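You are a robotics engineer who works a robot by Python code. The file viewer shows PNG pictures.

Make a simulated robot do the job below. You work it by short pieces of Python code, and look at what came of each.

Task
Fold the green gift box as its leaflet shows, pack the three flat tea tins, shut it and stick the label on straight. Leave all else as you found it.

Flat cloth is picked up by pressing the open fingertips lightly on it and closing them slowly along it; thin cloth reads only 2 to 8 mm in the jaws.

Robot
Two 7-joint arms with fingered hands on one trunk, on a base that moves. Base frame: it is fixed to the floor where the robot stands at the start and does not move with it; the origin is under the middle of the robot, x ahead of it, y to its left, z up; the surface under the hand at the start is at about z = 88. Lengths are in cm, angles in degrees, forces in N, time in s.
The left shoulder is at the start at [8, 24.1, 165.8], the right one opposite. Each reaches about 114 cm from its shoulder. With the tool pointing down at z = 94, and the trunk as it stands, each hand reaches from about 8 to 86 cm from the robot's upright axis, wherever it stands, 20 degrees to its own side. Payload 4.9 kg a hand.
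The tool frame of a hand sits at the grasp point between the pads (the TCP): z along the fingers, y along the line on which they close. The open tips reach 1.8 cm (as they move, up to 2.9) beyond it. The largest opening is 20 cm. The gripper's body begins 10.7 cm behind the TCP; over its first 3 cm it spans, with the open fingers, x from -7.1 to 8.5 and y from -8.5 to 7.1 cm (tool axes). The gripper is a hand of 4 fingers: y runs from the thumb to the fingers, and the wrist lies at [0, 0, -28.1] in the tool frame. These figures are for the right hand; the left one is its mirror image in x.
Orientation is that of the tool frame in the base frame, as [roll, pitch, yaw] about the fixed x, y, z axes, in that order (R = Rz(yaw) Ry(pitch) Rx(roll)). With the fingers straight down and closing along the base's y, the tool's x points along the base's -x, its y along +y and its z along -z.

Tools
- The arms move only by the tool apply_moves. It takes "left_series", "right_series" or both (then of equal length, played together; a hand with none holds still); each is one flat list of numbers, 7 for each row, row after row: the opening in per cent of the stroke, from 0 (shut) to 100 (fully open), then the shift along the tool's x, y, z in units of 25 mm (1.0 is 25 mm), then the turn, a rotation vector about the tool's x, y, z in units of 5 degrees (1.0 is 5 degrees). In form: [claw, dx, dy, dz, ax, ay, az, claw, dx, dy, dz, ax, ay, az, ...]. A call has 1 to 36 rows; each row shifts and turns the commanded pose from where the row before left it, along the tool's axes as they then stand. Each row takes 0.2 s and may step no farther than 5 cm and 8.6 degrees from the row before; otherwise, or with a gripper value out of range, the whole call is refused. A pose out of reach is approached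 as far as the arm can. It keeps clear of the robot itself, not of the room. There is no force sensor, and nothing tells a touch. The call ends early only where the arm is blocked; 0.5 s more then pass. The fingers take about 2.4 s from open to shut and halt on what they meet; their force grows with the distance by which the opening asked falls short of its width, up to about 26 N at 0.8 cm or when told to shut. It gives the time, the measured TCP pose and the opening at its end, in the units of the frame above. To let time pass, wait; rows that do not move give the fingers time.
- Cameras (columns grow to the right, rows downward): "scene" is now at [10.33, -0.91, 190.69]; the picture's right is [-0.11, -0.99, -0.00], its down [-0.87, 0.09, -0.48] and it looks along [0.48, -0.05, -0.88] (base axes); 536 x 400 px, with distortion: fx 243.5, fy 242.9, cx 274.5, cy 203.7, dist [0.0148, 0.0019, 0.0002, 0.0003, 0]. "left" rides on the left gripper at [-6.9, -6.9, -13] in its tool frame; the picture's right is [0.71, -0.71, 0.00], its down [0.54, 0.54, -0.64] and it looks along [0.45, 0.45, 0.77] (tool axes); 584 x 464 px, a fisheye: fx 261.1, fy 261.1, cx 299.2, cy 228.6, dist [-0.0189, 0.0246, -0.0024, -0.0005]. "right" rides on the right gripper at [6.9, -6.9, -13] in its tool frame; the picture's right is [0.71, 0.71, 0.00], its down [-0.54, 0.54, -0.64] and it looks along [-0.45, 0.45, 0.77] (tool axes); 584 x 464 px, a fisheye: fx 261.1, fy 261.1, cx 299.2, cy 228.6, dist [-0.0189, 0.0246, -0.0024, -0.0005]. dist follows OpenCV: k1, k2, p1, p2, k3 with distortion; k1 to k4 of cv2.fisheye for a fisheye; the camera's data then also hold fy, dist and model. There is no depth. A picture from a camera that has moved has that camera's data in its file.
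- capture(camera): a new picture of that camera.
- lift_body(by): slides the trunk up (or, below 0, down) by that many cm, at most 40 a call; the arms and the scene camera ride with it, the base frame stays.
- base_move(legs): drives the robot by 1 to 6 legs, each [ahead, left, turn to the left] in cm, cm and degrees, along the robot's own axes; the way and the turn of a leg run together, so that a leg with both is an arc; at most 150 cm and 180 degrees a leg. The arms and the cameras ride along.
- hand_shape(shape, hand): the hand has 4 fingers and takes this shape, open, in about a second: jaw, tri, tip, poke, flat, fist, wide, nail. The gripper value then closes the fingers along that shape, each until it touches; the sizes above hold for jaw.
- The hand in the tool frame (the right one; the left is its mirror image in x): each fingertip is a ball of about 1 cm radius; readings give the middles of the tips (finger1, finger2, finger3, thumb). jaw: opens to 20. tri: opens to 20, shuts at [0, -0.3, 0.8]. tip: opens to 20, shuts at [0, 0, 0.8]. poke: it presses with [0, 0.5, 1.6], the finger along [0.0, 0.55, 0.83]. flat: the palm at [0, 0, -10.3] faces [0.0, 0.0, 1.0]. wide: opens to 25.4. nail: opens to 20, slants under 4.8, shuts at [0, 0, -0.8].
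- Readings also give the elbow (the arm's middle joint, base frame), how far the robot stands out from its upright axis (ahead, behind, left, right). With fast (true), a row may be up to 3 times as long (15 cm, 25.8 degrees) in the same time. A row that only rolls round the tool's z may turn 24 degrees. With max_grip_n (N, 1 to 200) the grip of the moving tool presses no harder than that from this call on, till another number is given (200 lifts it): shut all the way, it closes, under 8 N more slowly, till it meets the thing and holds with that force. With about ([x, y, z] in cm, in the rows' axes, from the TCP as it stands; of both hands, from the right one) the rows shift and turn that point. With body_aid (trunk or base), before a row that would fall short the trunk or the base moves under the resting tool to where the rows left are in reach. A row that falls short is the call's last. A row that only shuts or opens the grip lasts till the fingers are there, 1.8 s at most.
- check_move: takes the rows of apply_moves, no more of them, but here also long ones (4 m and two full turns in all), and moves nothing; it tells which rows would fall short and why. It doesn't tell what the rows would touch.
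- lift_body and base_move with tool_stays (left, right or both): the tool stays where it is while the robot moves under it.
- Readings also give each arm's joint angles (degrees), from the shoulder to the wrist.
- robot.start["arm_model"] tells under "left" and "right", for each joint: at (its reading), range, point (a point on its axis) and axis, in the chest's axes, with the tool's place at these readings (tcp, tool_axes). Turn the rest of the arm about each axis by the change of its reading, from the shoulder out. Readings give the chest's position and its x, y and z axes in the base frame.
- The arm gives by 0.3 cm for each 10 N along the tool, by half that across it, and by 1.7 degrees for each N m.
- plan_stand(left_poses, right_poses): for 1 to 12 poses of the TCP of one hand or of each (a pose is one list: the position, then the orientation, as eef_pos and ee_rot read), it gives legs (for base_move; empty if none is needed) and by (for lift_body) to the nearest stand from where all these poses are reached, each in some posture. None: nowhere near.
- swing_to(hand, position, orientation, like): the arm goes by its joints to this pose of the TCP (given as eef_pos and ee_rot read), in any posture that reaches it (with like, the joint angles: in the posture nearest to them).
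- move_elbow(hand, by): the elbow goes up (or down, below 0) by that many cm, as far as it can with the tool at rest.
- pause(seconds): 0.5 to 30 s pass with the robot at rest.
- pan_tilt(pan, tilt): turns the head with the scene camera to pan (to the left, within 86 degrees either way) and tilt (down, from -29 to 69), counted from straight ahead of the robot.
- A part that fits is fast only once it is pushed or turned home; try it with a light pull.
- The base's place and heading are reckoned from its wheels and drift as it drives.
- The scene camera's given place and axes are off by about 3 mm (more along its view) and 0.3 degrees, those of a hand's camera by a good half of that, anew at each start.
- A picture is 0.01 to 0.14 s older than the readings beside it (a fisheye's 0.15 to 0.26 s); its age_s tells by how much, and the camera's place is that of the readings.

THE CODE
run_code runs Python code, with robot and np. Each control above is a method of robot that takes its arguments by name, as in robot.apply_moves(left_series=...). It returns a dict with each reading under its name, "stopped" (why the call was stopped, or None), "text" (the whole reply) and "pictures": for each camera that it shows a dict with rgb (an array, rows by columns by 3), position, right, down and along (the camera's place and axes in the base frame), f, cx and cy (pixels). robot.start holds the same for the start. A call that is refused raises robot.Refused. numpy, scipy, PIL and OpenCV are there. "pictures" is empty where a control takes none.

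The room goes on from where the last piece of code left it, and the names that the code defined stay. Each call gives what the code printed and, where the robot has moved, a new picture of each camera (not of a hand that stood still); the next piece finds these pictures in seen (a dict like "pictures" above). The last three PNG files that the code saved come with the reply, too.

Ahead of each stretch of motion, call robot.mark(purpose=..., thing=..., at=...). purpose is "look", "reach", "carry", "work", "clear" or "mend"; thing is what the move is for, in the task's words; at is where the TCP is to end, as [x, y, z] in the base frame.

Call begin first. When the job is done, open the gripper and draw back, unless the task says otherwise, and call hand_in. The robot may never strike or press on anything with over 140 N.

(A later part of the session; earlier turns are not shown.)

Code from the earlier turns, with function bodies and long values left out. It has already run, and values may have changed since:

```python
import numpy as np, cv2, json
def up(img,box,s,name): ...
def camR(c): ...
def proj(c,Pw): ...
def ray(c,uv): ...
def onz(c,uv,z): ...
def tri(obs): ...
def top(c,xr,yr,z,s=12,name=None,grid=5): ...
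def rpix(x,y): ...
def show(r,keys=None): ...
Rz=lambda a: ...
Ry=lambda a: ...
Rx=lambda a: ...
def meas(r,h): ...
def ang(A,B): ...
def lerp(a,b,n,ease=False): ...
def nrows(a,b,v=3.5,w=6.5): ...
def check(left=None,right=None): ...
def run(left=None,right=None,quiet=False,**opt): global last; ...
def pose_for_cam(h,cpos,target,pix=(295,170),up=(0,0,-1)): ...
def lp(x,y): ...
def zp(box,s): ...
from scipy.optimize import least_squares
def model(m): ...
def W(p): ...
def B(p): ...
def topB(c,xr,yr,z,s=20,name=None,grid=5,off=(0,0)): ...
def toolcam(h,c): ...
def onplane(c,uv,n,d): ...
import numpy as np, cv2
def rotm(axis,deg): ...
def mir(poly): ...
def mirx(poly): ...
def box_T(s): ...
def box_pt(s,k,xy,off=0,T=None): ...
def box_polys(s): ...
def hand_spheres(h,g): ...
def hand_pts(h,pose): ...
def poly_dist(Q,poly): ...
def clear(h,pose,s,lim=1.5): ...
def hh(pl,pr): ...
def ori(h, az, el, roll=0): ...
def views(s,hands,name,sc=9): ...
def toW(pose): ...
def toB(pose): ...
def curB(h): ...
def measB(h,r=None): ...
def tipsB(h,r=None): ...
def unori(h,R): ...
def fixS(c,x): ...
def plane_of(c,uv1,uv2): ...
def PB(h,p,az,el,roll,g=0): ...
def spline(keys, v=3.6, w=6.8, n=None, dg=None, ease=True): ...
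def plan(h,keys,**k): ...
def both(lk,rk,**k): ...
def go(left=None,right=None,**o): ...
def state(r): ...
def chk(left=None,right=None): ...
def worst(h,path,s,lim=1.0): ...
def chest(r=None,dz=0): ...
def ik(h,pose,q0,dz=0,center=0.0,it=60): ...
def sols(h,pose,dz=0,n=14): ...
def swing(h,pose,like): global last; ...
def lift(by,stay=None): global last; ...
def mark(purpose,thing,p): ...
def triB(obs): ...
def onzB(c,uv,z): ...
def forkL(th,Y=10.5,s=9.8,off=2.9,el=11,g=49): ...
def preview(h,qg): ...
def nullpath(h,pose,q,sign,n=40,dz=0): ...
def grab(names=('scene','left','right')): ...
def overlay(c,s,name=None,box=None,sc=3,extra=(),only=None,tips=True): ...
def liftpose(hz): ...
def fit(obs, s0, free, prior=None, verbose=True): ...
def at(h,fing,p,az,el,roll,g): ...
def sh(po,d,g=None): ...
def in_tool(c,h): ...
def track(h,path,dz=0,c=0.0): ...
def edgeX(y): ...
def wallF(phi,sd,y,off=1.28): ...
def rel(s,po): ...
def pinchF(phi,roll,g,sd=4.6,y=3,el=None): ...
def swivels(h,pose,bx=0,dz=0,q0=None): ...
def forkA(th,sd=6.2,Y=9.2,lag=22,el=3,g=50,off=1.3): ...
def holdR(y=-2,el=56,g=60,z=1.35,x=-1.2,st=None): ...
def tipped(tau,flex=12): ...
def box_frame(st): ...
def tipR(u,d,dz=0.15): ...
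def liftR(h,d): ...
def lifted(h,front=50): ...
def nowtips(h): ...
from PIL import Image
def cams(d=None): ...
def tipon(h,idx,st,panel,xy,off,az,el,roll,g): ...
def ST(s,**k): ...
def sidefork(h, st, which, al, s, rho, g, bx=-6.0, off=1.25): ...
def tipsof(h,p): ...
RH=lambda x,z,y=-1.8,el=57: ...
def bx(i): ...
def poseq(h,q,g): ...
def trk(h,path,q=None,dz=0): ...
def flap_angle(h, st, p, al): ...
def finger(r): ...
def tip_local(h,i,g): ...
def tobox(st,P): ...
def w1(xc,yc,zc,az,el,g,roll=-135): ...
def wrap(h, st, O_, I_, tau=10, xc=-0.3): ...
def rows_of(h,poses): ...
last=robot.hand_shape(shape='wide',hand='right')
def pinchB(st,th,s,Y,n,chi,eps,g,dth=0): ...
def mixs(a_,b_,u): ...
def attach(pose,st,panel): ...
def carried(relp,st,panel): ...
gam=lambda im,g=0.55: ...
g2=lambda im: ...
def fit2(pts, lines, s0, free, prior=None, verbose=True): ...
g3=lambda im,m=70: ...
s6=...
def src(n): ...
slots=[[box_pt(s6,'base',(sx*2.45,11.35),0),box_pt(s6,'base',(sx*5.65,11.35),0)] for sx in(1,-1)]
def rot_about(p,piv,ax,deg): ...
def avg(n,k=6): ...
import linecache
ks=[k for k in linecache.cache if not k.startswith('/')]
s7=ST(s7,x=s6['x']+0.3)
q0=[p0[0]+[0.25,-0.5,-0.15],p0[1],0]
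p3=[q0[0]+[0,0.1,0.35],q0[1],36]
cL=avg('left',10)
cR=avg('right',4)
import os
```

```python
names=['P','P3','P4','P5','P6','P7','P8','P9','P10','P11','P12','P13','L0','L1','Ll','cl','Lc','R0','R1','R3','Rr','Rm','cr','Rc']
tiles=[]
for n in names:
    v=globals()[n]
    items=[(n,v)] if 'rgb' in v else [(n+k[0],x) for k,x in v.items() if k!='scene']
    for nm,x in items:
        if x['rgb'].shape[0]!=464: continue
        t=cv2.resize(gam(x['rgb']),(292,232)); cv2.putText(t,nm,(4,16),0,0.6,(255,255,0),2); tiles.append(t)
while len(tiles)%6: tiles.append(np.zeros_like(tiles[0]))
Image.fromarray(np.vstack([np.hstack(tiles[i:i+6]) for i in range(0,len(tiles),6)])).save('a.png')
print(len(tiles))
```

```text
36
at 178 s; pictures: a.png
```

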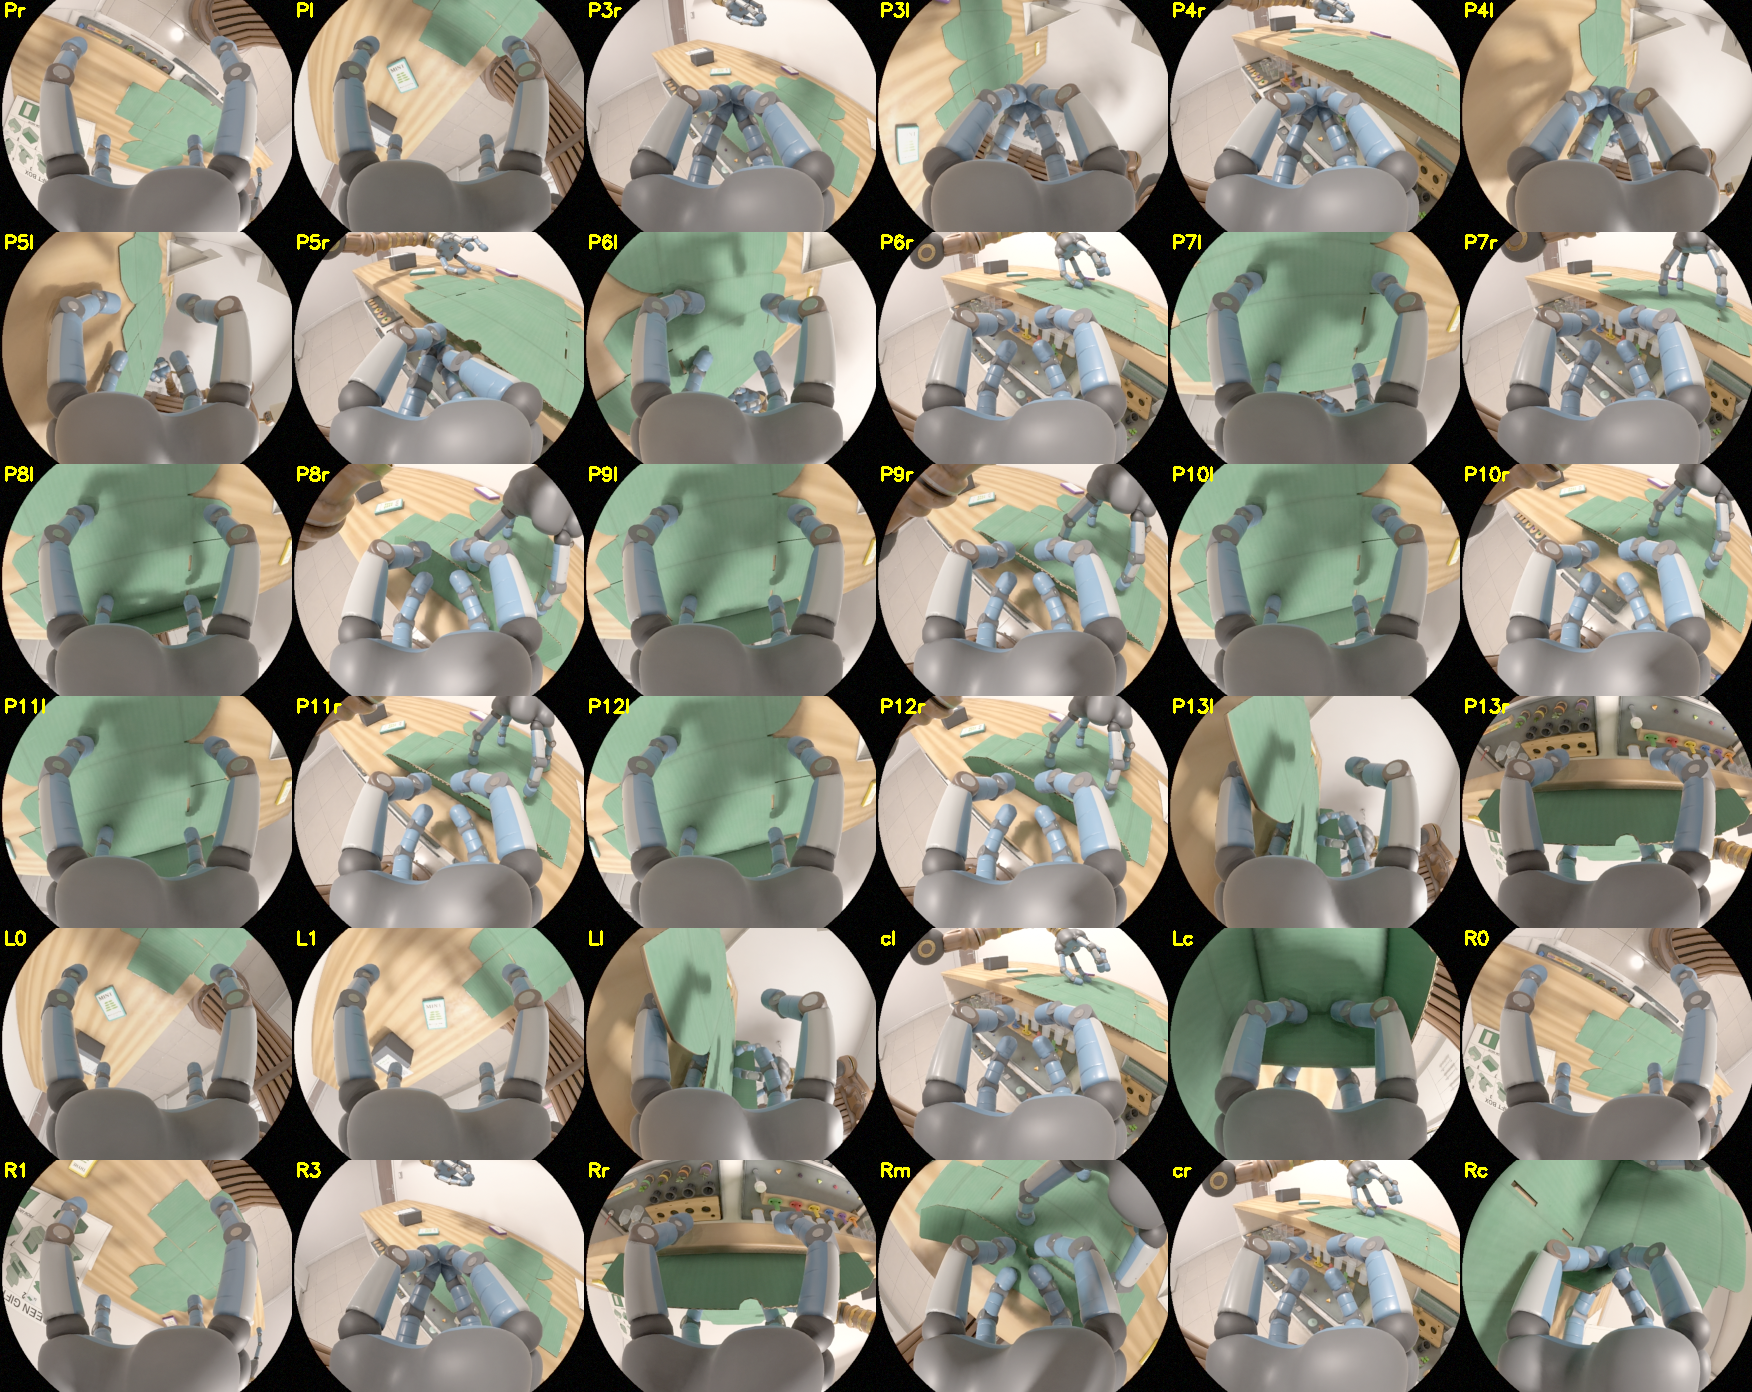

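```python
fs=sorted(os.listdir('pics')); print(len(fs)); print(fs[-70:])
```

```text
866
['360_left.json', '360_left.png', '361_left.json', '361_left.png', '362_left.json', '362_left.png', '363_left.json', '363_left.png', '364_left.json', '364_left.png', '364_right.json', '364_right.png', '364_scene.json', '364_scene.png', '366_left.json', '366_left.png', '367_left.json', '367_left.png', '368_left.json', '368_left.png', '369_left.json', '369_left.png', '370_left.json', '370_left.png', '371_left.json', '371_left.png', '372_left.json', '372_left.png', '373_left.json', '373_left.png', '374_left.json', '374_left.png', '374_right.json', '374_right.png', '374_scene.json', '374_scene.png', '375_left.json', '375_left.png', '376_left.json', '376_left.png', '377_left.json', '377_left.png', '378_left.json', '378_left.png', '379_left.json', '379_left.png', '380_left.json', '380_left.png', '381_left.json', '381_left.png', '382_left.json', '382_left.png', '383_left.json', '383_left.png', '384_left.json', '384_left.png', '386_right.json', '386_right.png', '387_right.json', '387_right.png', '388_right.json', '388_right.png', '389_right.json', '389_right.png', '390_left.json', '390_left.png', '390_right.json', '390_right.png', '390_scene.json', '390_scene.png']
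at 178 s; pictures: none, as the robot has not moved
```

```python
fl=sorted([f for f in fs if f.endswith('left.png')],key=lambda f:int(f.split('_')[0]))
sel=[f for f in fl if 255<=int(f.split('_')[0])<=312]
print(sel)
tiles=[]
for f in sel[-36:]:
    t=cv2.resize(gam(np.array(Image.open('pics/'+f))[...,:3]),(292,232)); cv2.putText(t,f[:3],(4,16),0,0.6,(255,255,0),2); tiles.append(t)
while len(tiles)%6: tiles.append(np.zeros_like(tiles[0]))
Image.fromarray(np.vstack([np.hstack(tiles[i:i+6]) for i in range(0,len(tiles),6)])).save('a.png')
print(open('pics/'+sel[-1].replace('png','json')).read()[:600])
```

```text
['256_left.png', '258_left.png', '261_left.png', '263_left.png', '266_left.png', '268_left.png', '271_left.png', '273_left.png', '276_left.png', '278_left.png', '281_left.png', '283_left.png', '285_left.png', '289_left.png', '292_left.png', '293_left.png', '294_left.png', '295_left.png', '296_left.png', '297_left.png', '298_left.png', '299_left.png', '300_left.png']
{"position": [62.03, -5.48, 103.47], "right": [-0.9748, -0.2104, -0.0738], "down": [-0.2073, 0.7335, 0.6473], "along": [-0.082, 0.6464, -0.7586], "f": 261.1, "cx": 299.2, "cy": 228.6, "fy": 261.1, "dist": [-0.0189, 0.0246, -0.0024, -0.0005], "model": "fisheye", "age_s": 0.206}
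at 178 s; pictures: a.png
```

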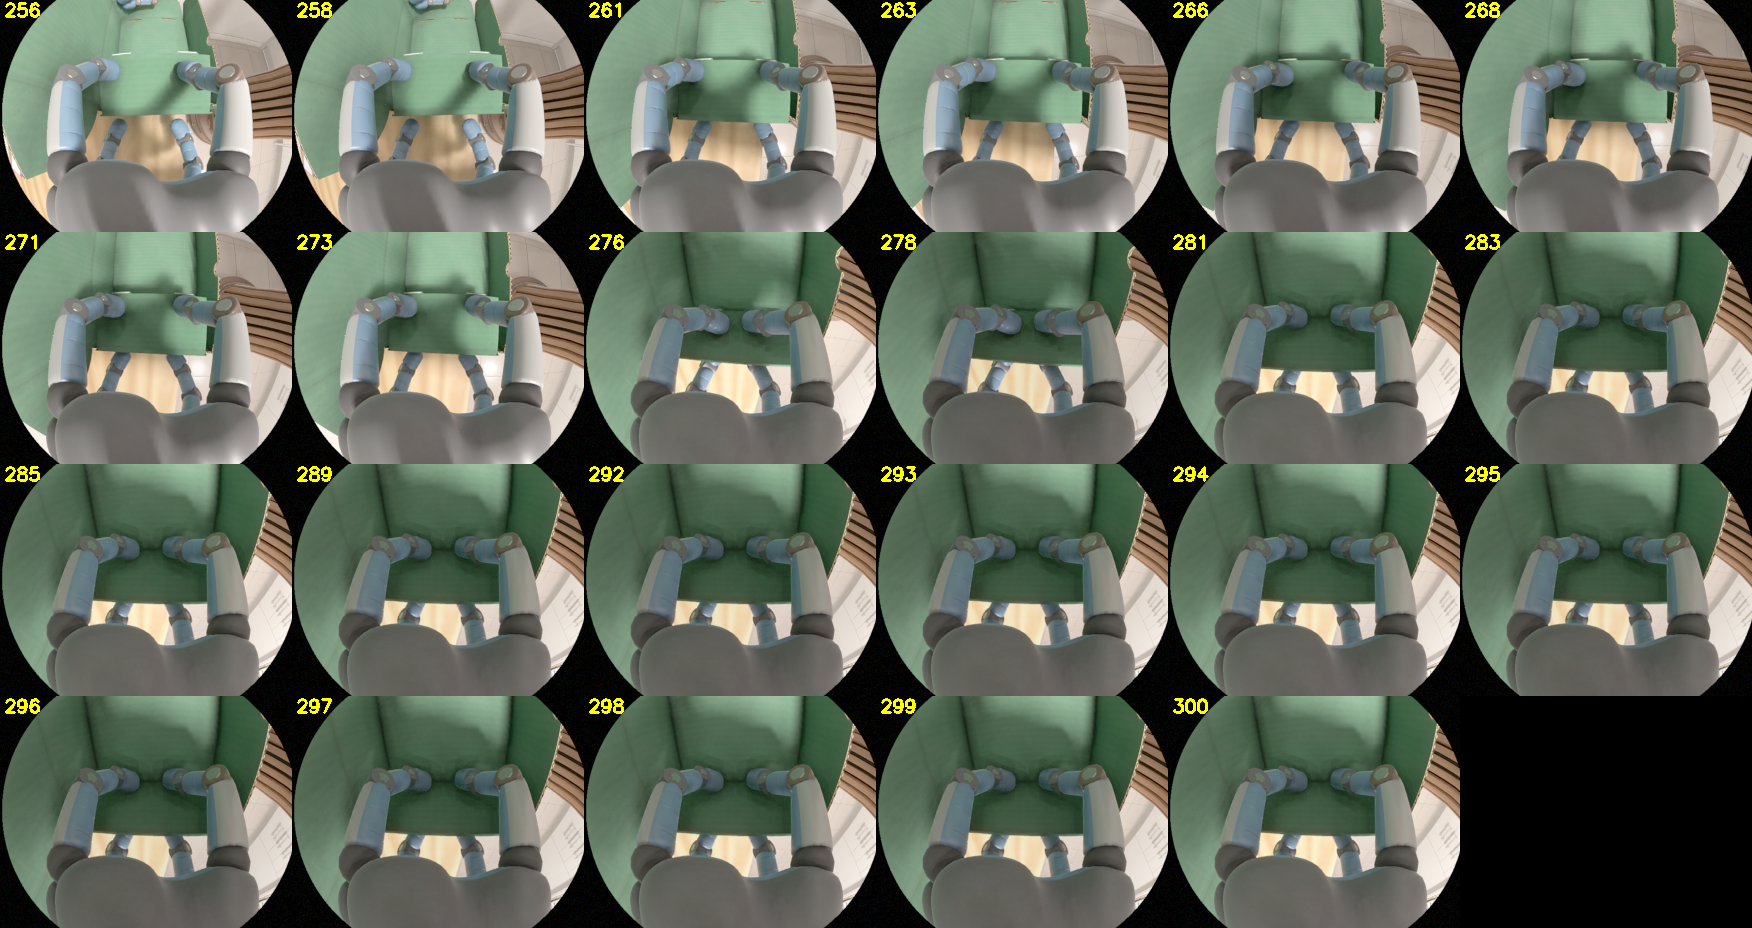

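```python
def ld(n,h='left'):
    d=json.load(open(f'pics/{n}_{h}.json')); d={k:(np.array(v) if isinstance(v,list) else v) for k,v in d.items()}; d['rgb']=np.array(Image.open(f'pics/{n}_{h}.png'))[...,:3]; return d
up(gam(ld(258)['rgb'],0.7),(170,80,450,250),5,'a.png')
up(gam(ld(273)['rgb'],0.7),(170,90,450,260),5,'b.png')
sel=[f for f in fl if 215<=int(f.split('_')[0])<=256]
tiles=[]
for f in sel[-18:]:
    t=cv2.resize(gam(np.array(Image.open('pics/'+f))[...,:3]),(292,232)); cv2.putText(t,f[:3],(4,16),0,0.6,(255,255,0),2); tiles.append(t)
while len(tiles)%6: tiles.append(np.zeros_like(tiles[0]))
Image.fromarray(np.vstack([np.hstack(tiles[i:i+6]) for i in range(0,len(tiles),6)])).save('c.png')
```

```text
at 178 s; pictures: a.png, b.png, c.png
```

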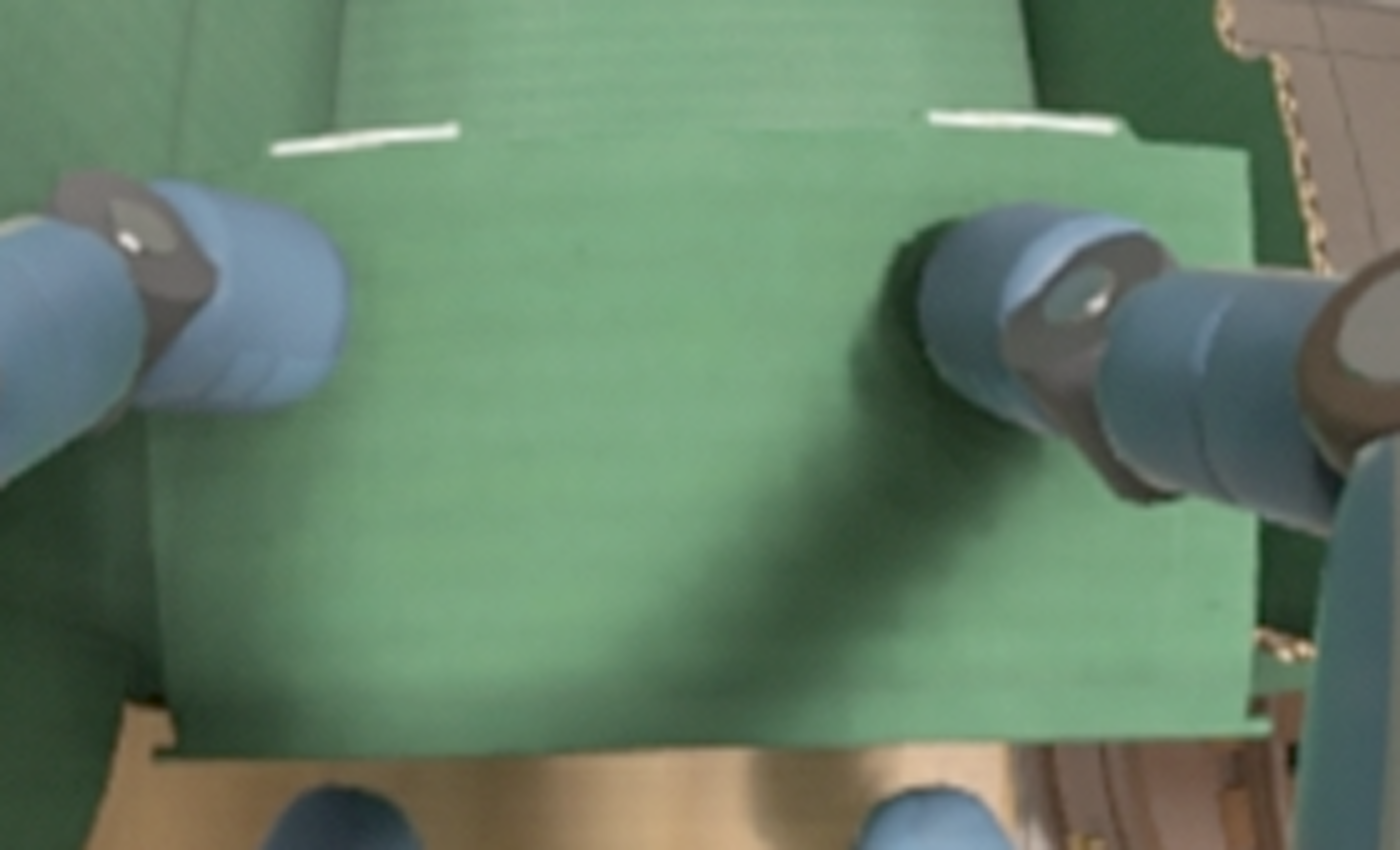

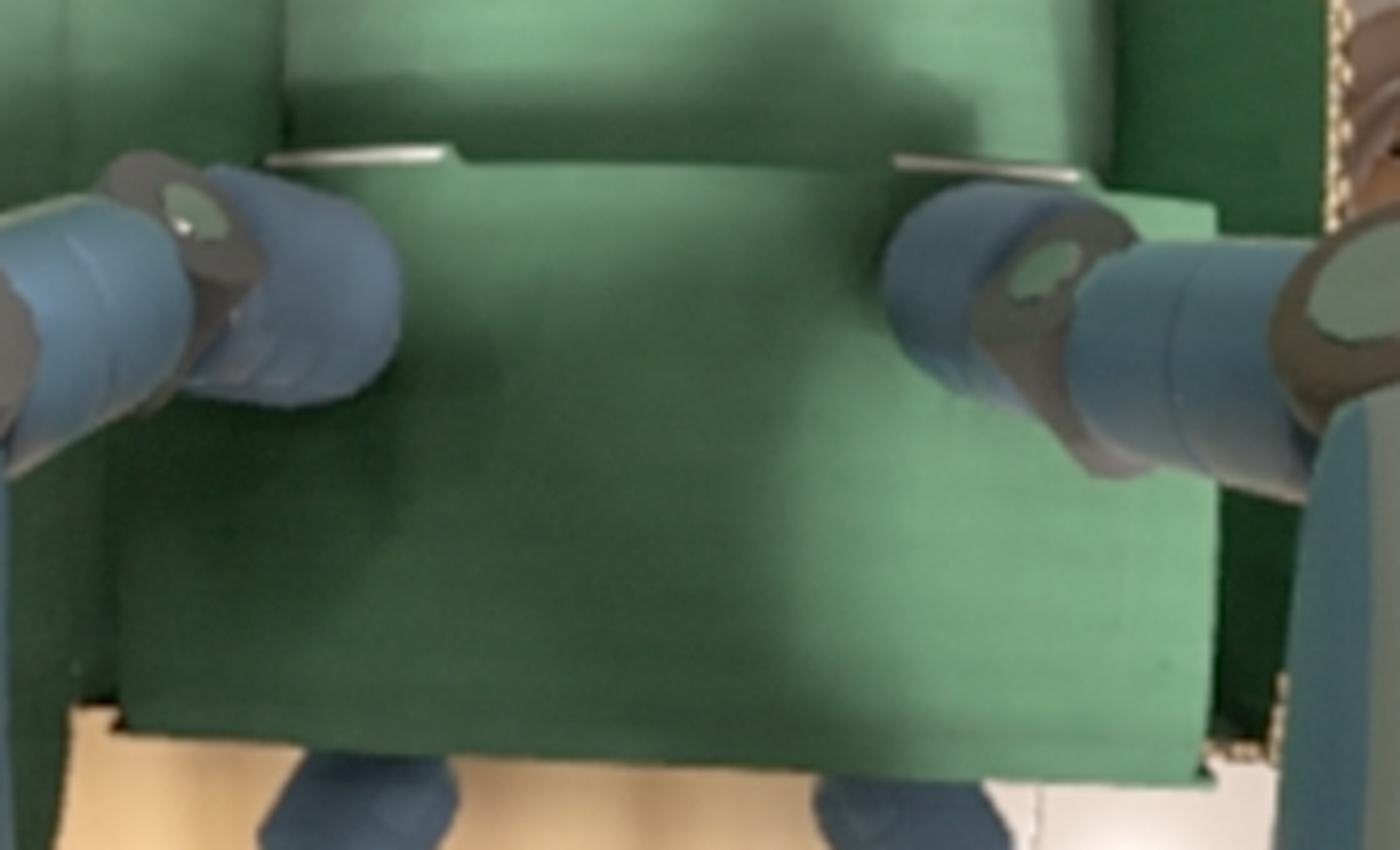

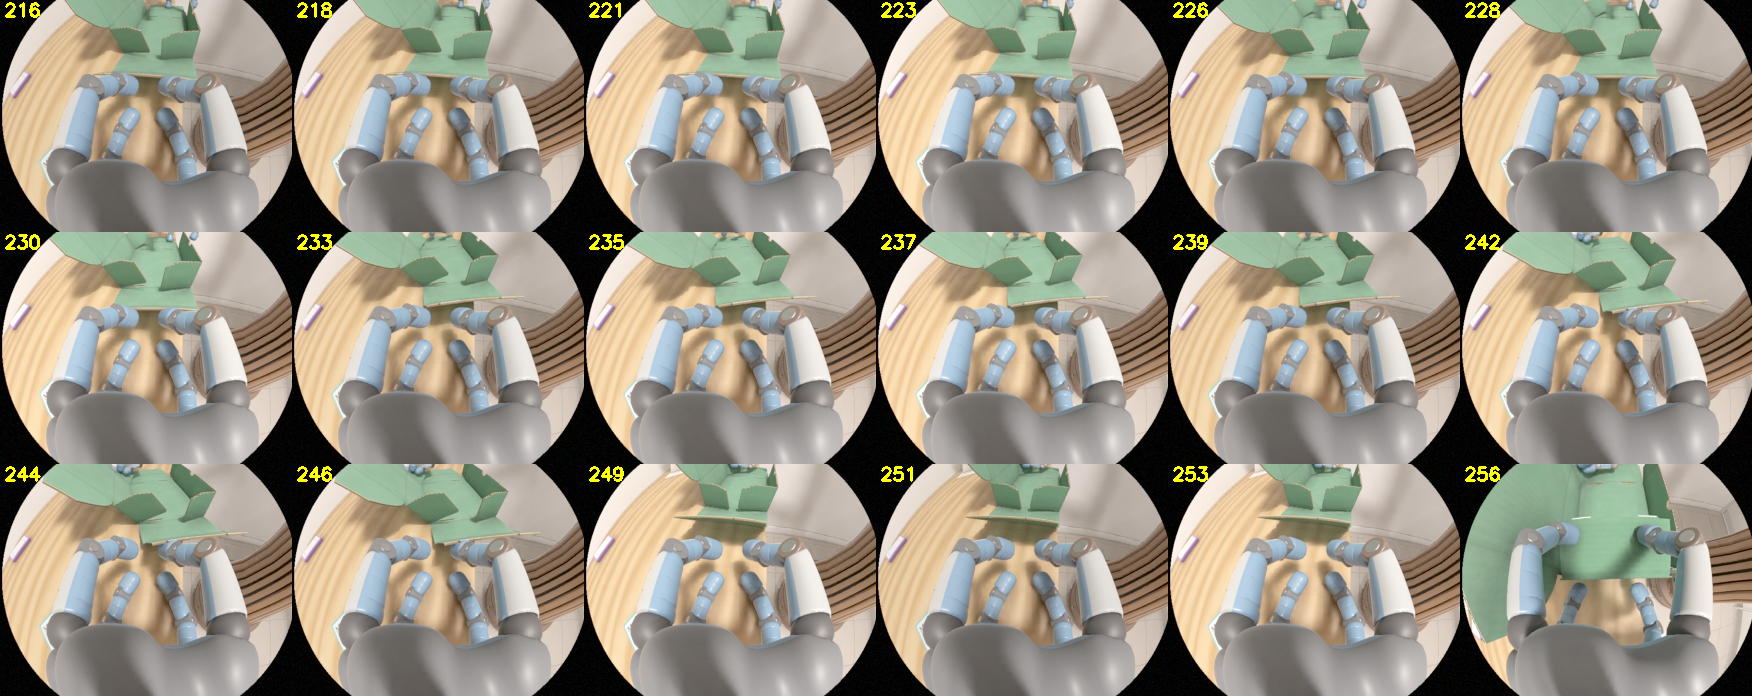

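```python
def sheet(fl_,name,w=6,sz=(292,232)):
    tiles=[]
    for f in fl_:
        t=cv2.resize(gam(np.array(Image.open('pics/'+f))[...,:3]),sz); cv2.putText(t,f[:5],(4,16),0,0.6,(255,255,0),2); tiles.append(t)
    while len(tiles)%w: tiles.append(np.zeros_like(tiles[0]))
    Image.fromarray(np.vstack([np.hstack(tiles[i:i+w]) for i in range(0,len(tiles),w)])).save(name)
sheet([f for f in fl if 150<=int(f.split('_')[0])<=215][-30:],'a.png')
fr=sorted([f for f in fs if f.endswith('right.png')],key=lambda f:int(f.split('_')[0]))
sheet([f for f in fr if 150<=int(f.split('_')[0])<=290][-48:][::2],'b.png')
```

```text
at 178 s; pictures: a.png, b.png
```

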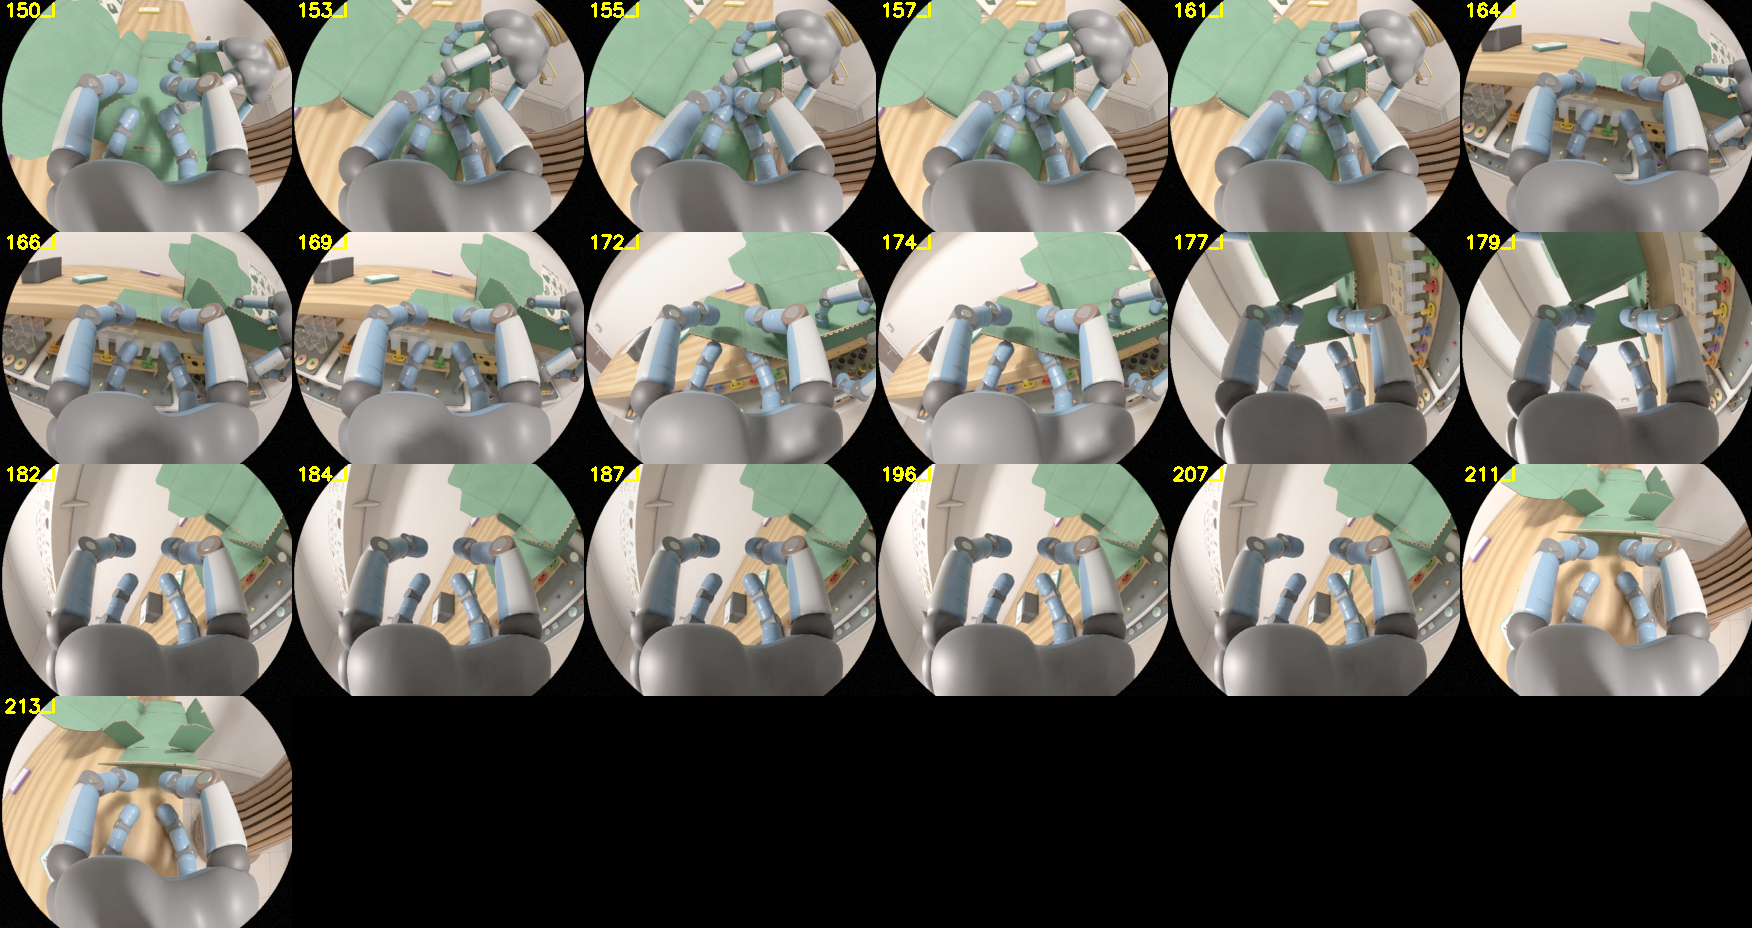

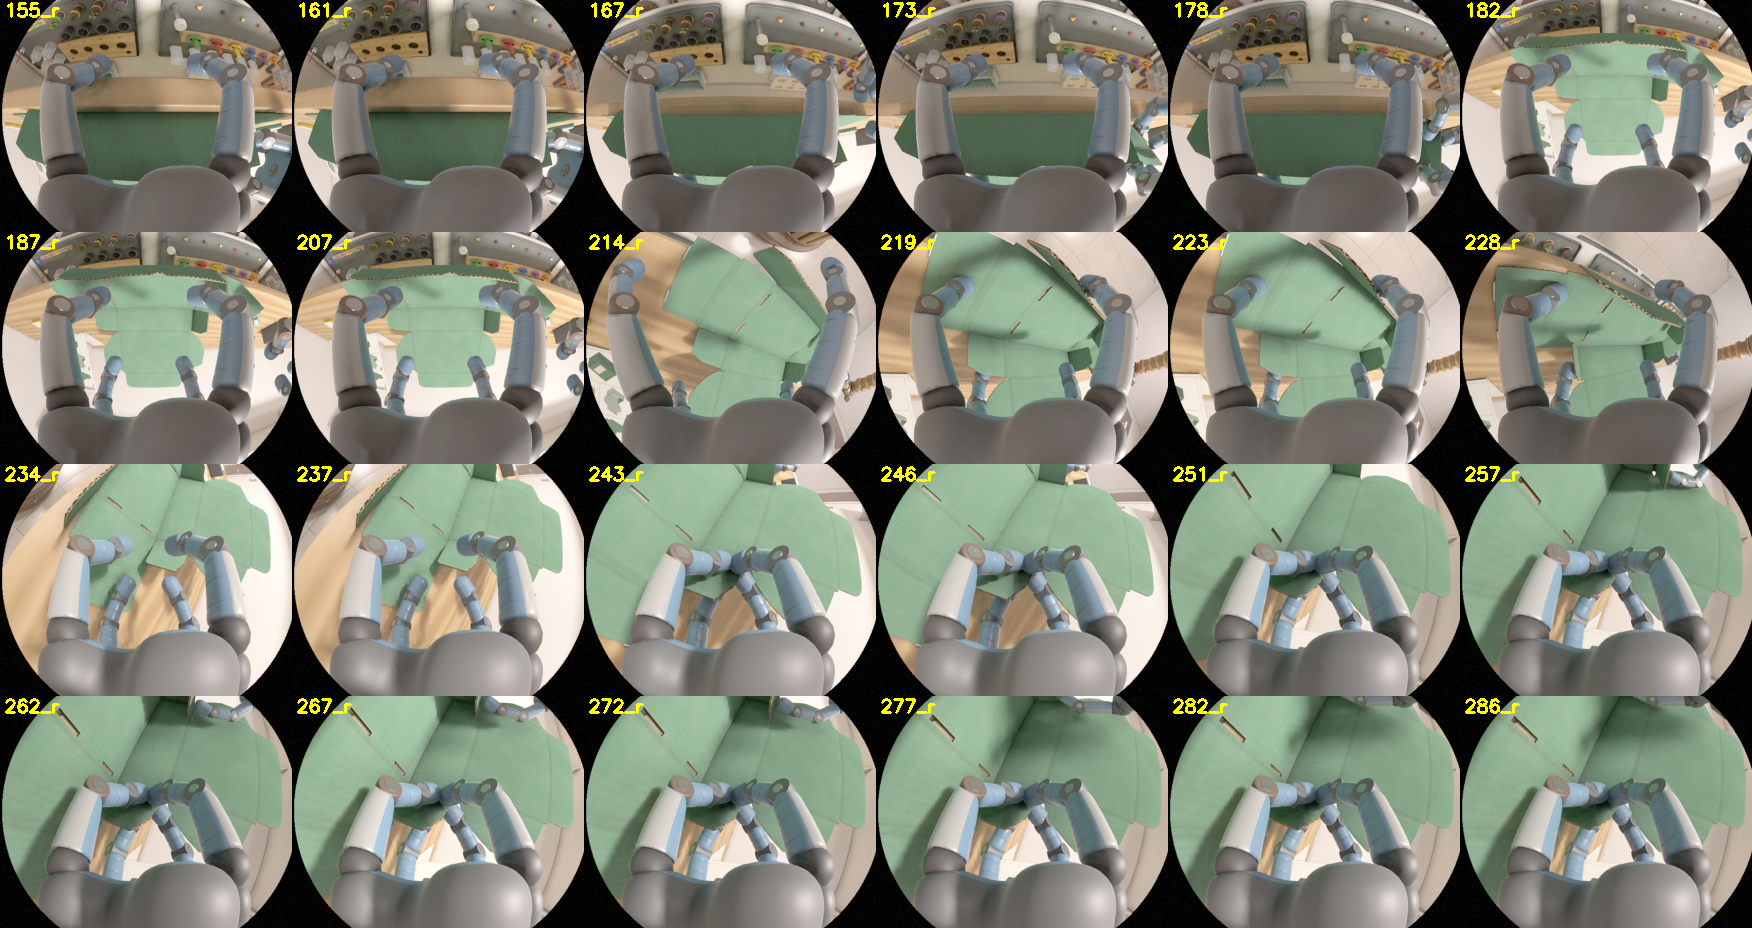

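```python
def prof(n,org,wl,wr,corner,strips,sc=5):
    c=ld(n); z=zp(org,sc)
    def res(x):
        X0,yaw,Y1,Z1,Y2,Z2,a_,b_=x; R=rotm((0,0,1),yaw); f=lambda p:proj(c,W(R@np.array(p)+[X0,0,0]))
        d=np.array([Y2-Y1,Z2-Z1]); d/=np.linalg.norm(d); Yt,Zt=Y2+0.17*d[0],Z2+0.17*d[1]
        o=[f((7.75,Y1,Z1))-z(*wl),f((-7.75,Y1,Z1))-z(*wr),f((-7.03,Y2,Z2))-z(*corner)]
        for X,uv in zip((b_,a_,-a_,-b_),strips): o.append(f((X,Yt,Zt))-z(*uv))
        return np.concatenate(o)
    f=least_squares(res,[-8,0,6.5,7.6,0,5,2.6,5.4]); x=f.x
    print(n,x.round(2),'len',np.hypot(x[4]-x[2],x[5]-x[3]).round(2),'angle from up',np.degrees(np.arctan2(x[2]-x[4],x[5]-x[3])).round(0),'res',f.fun.round(1))
    print('   cam',B(c['position']).round(1))
prof(258,(170,80),(153,755),(1272,727),(1248,152),[(272,151),(460,130),(928,117),(1118,128)])
prof(273,(170,90),(110,727),(1217,780),(1217,203),[(265,161),(447,153),(892,160),(1078,178)])
c=ld(258); up(g3(c['rgb'].astype(float),150),(385,190,440,240),22,'a.png')
c=ld(273); up(g3(c['rgb'].astype(float),150),(380,205,435,255),22,'b.png')
c=ld(258); up(g3(c['rgb'].astype(float),90),(185,195,240,245),22,'c.png')
```

```text
258 [-7.48 -3.02  7.51  7.78  0.38 10.7   2.83  5.23] len 7.71 angle from up 68.0 res [-0.2  0.1 -0.2 -0.1 -0.  -0.1 -0.1 -0.   0.3  0.1  0.3  0.1 -0.1 -0.2]
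   cam [-6.8  8.4 24.7]
273 [-7.57 -2.75  6.96  7.68 -0.63  7.32  2.78  5.19] len 7.59 angle from up 93.0 res [ 0.1 -0.2  0.2  0.2 -0.1  0.4  0.4  0.1 -0.4 -0.1 -0.4 -0.   0.4 -0.4]
   cam [-8.7  1.2 23.7]
at 178 s; pictures: a.png, b.png, c.png
```

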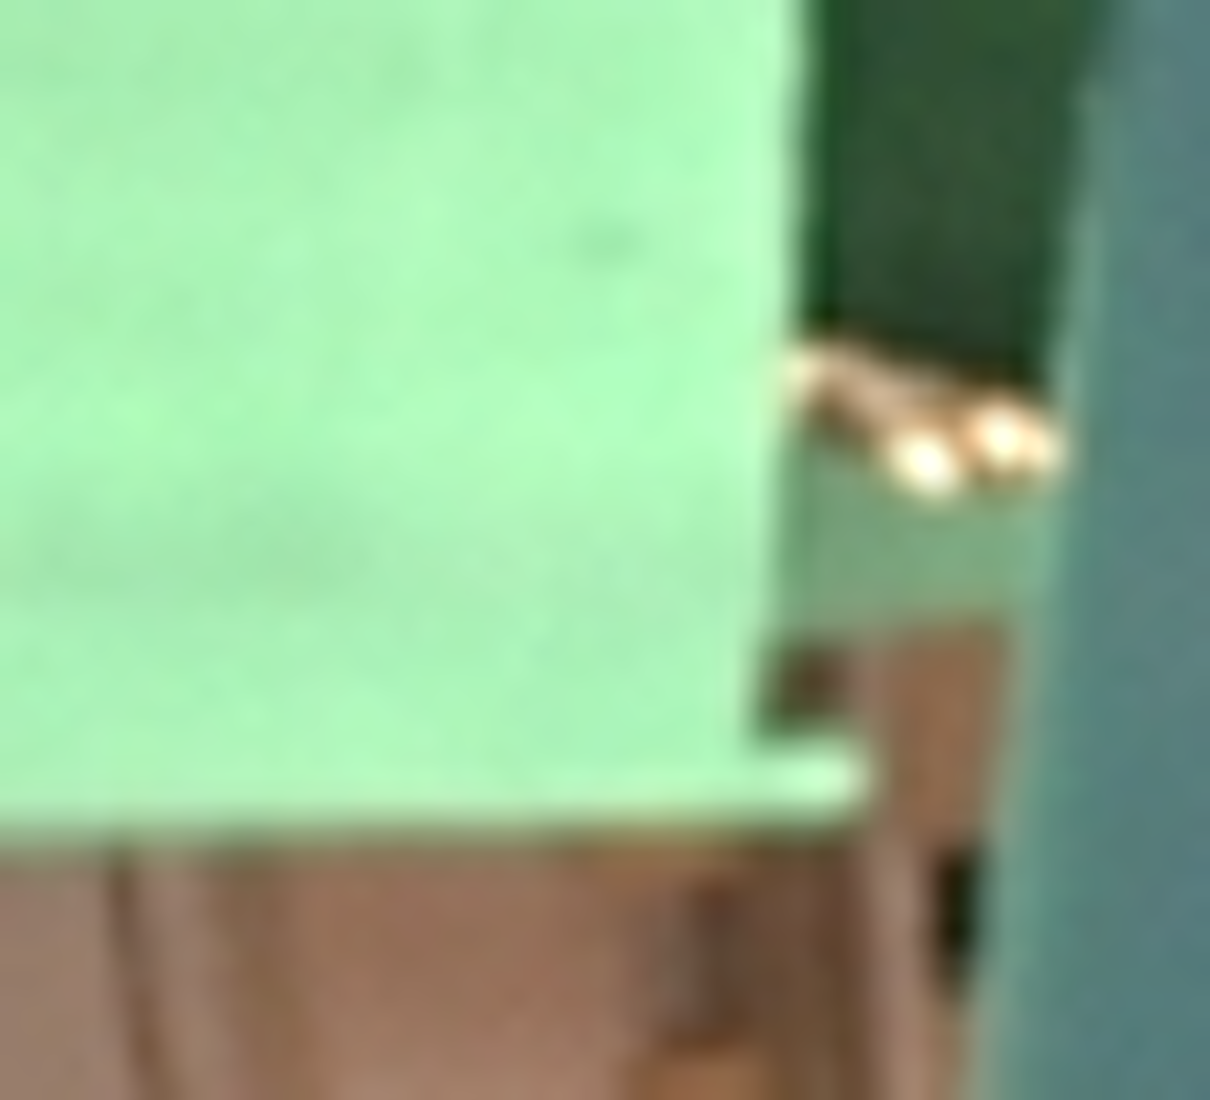

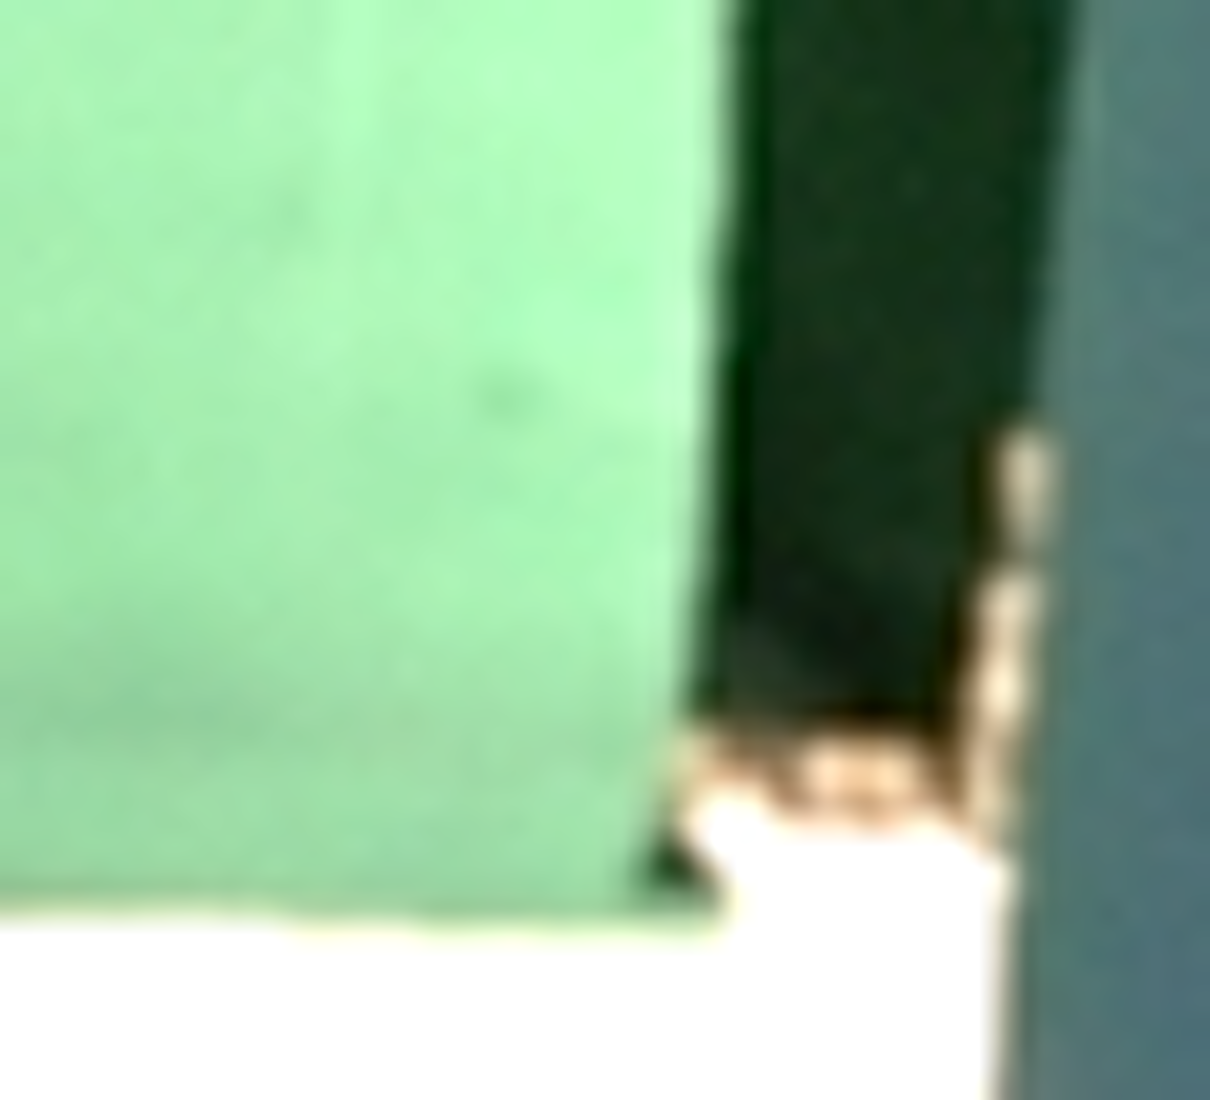

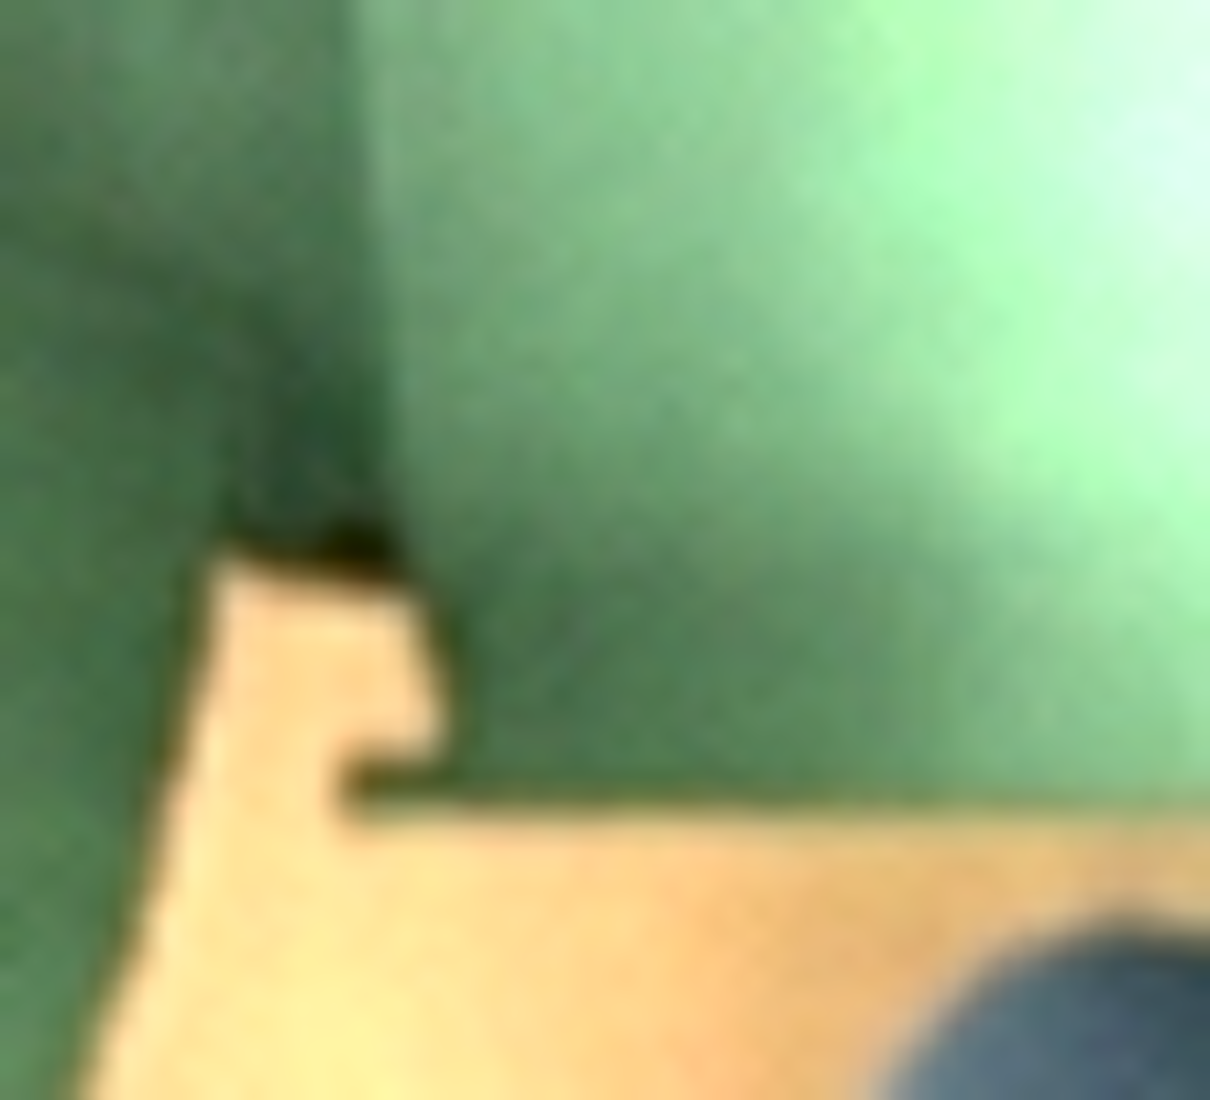

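```python
cR=avg('right',10)
c=dict(cR); a_=cR['rgb']; g_=a_[...,1]; bl=cv2.GaussianBlur(g_,(0,0),6)
c['rgb']=np.clip(128+(g_/bl-1)*900,0,255).astype(np.uint8)[...,None].repeat(3,2)
topB(c,(-17,-3),(-28,-13),0.2,s=70,name='a.png',grid=1)
c['rgb']=gam(a_,0.7); topB(c,(-17,-3),(-22,-13),0.2,s=80,name='b.png',grid=1)
c=ld(214,'right'); up(gam(c['rgb'],0.8),(130,0,430,240),5,'c.png')
```

```text
at 178 s; pictures: a.png, b.png, c.png
```

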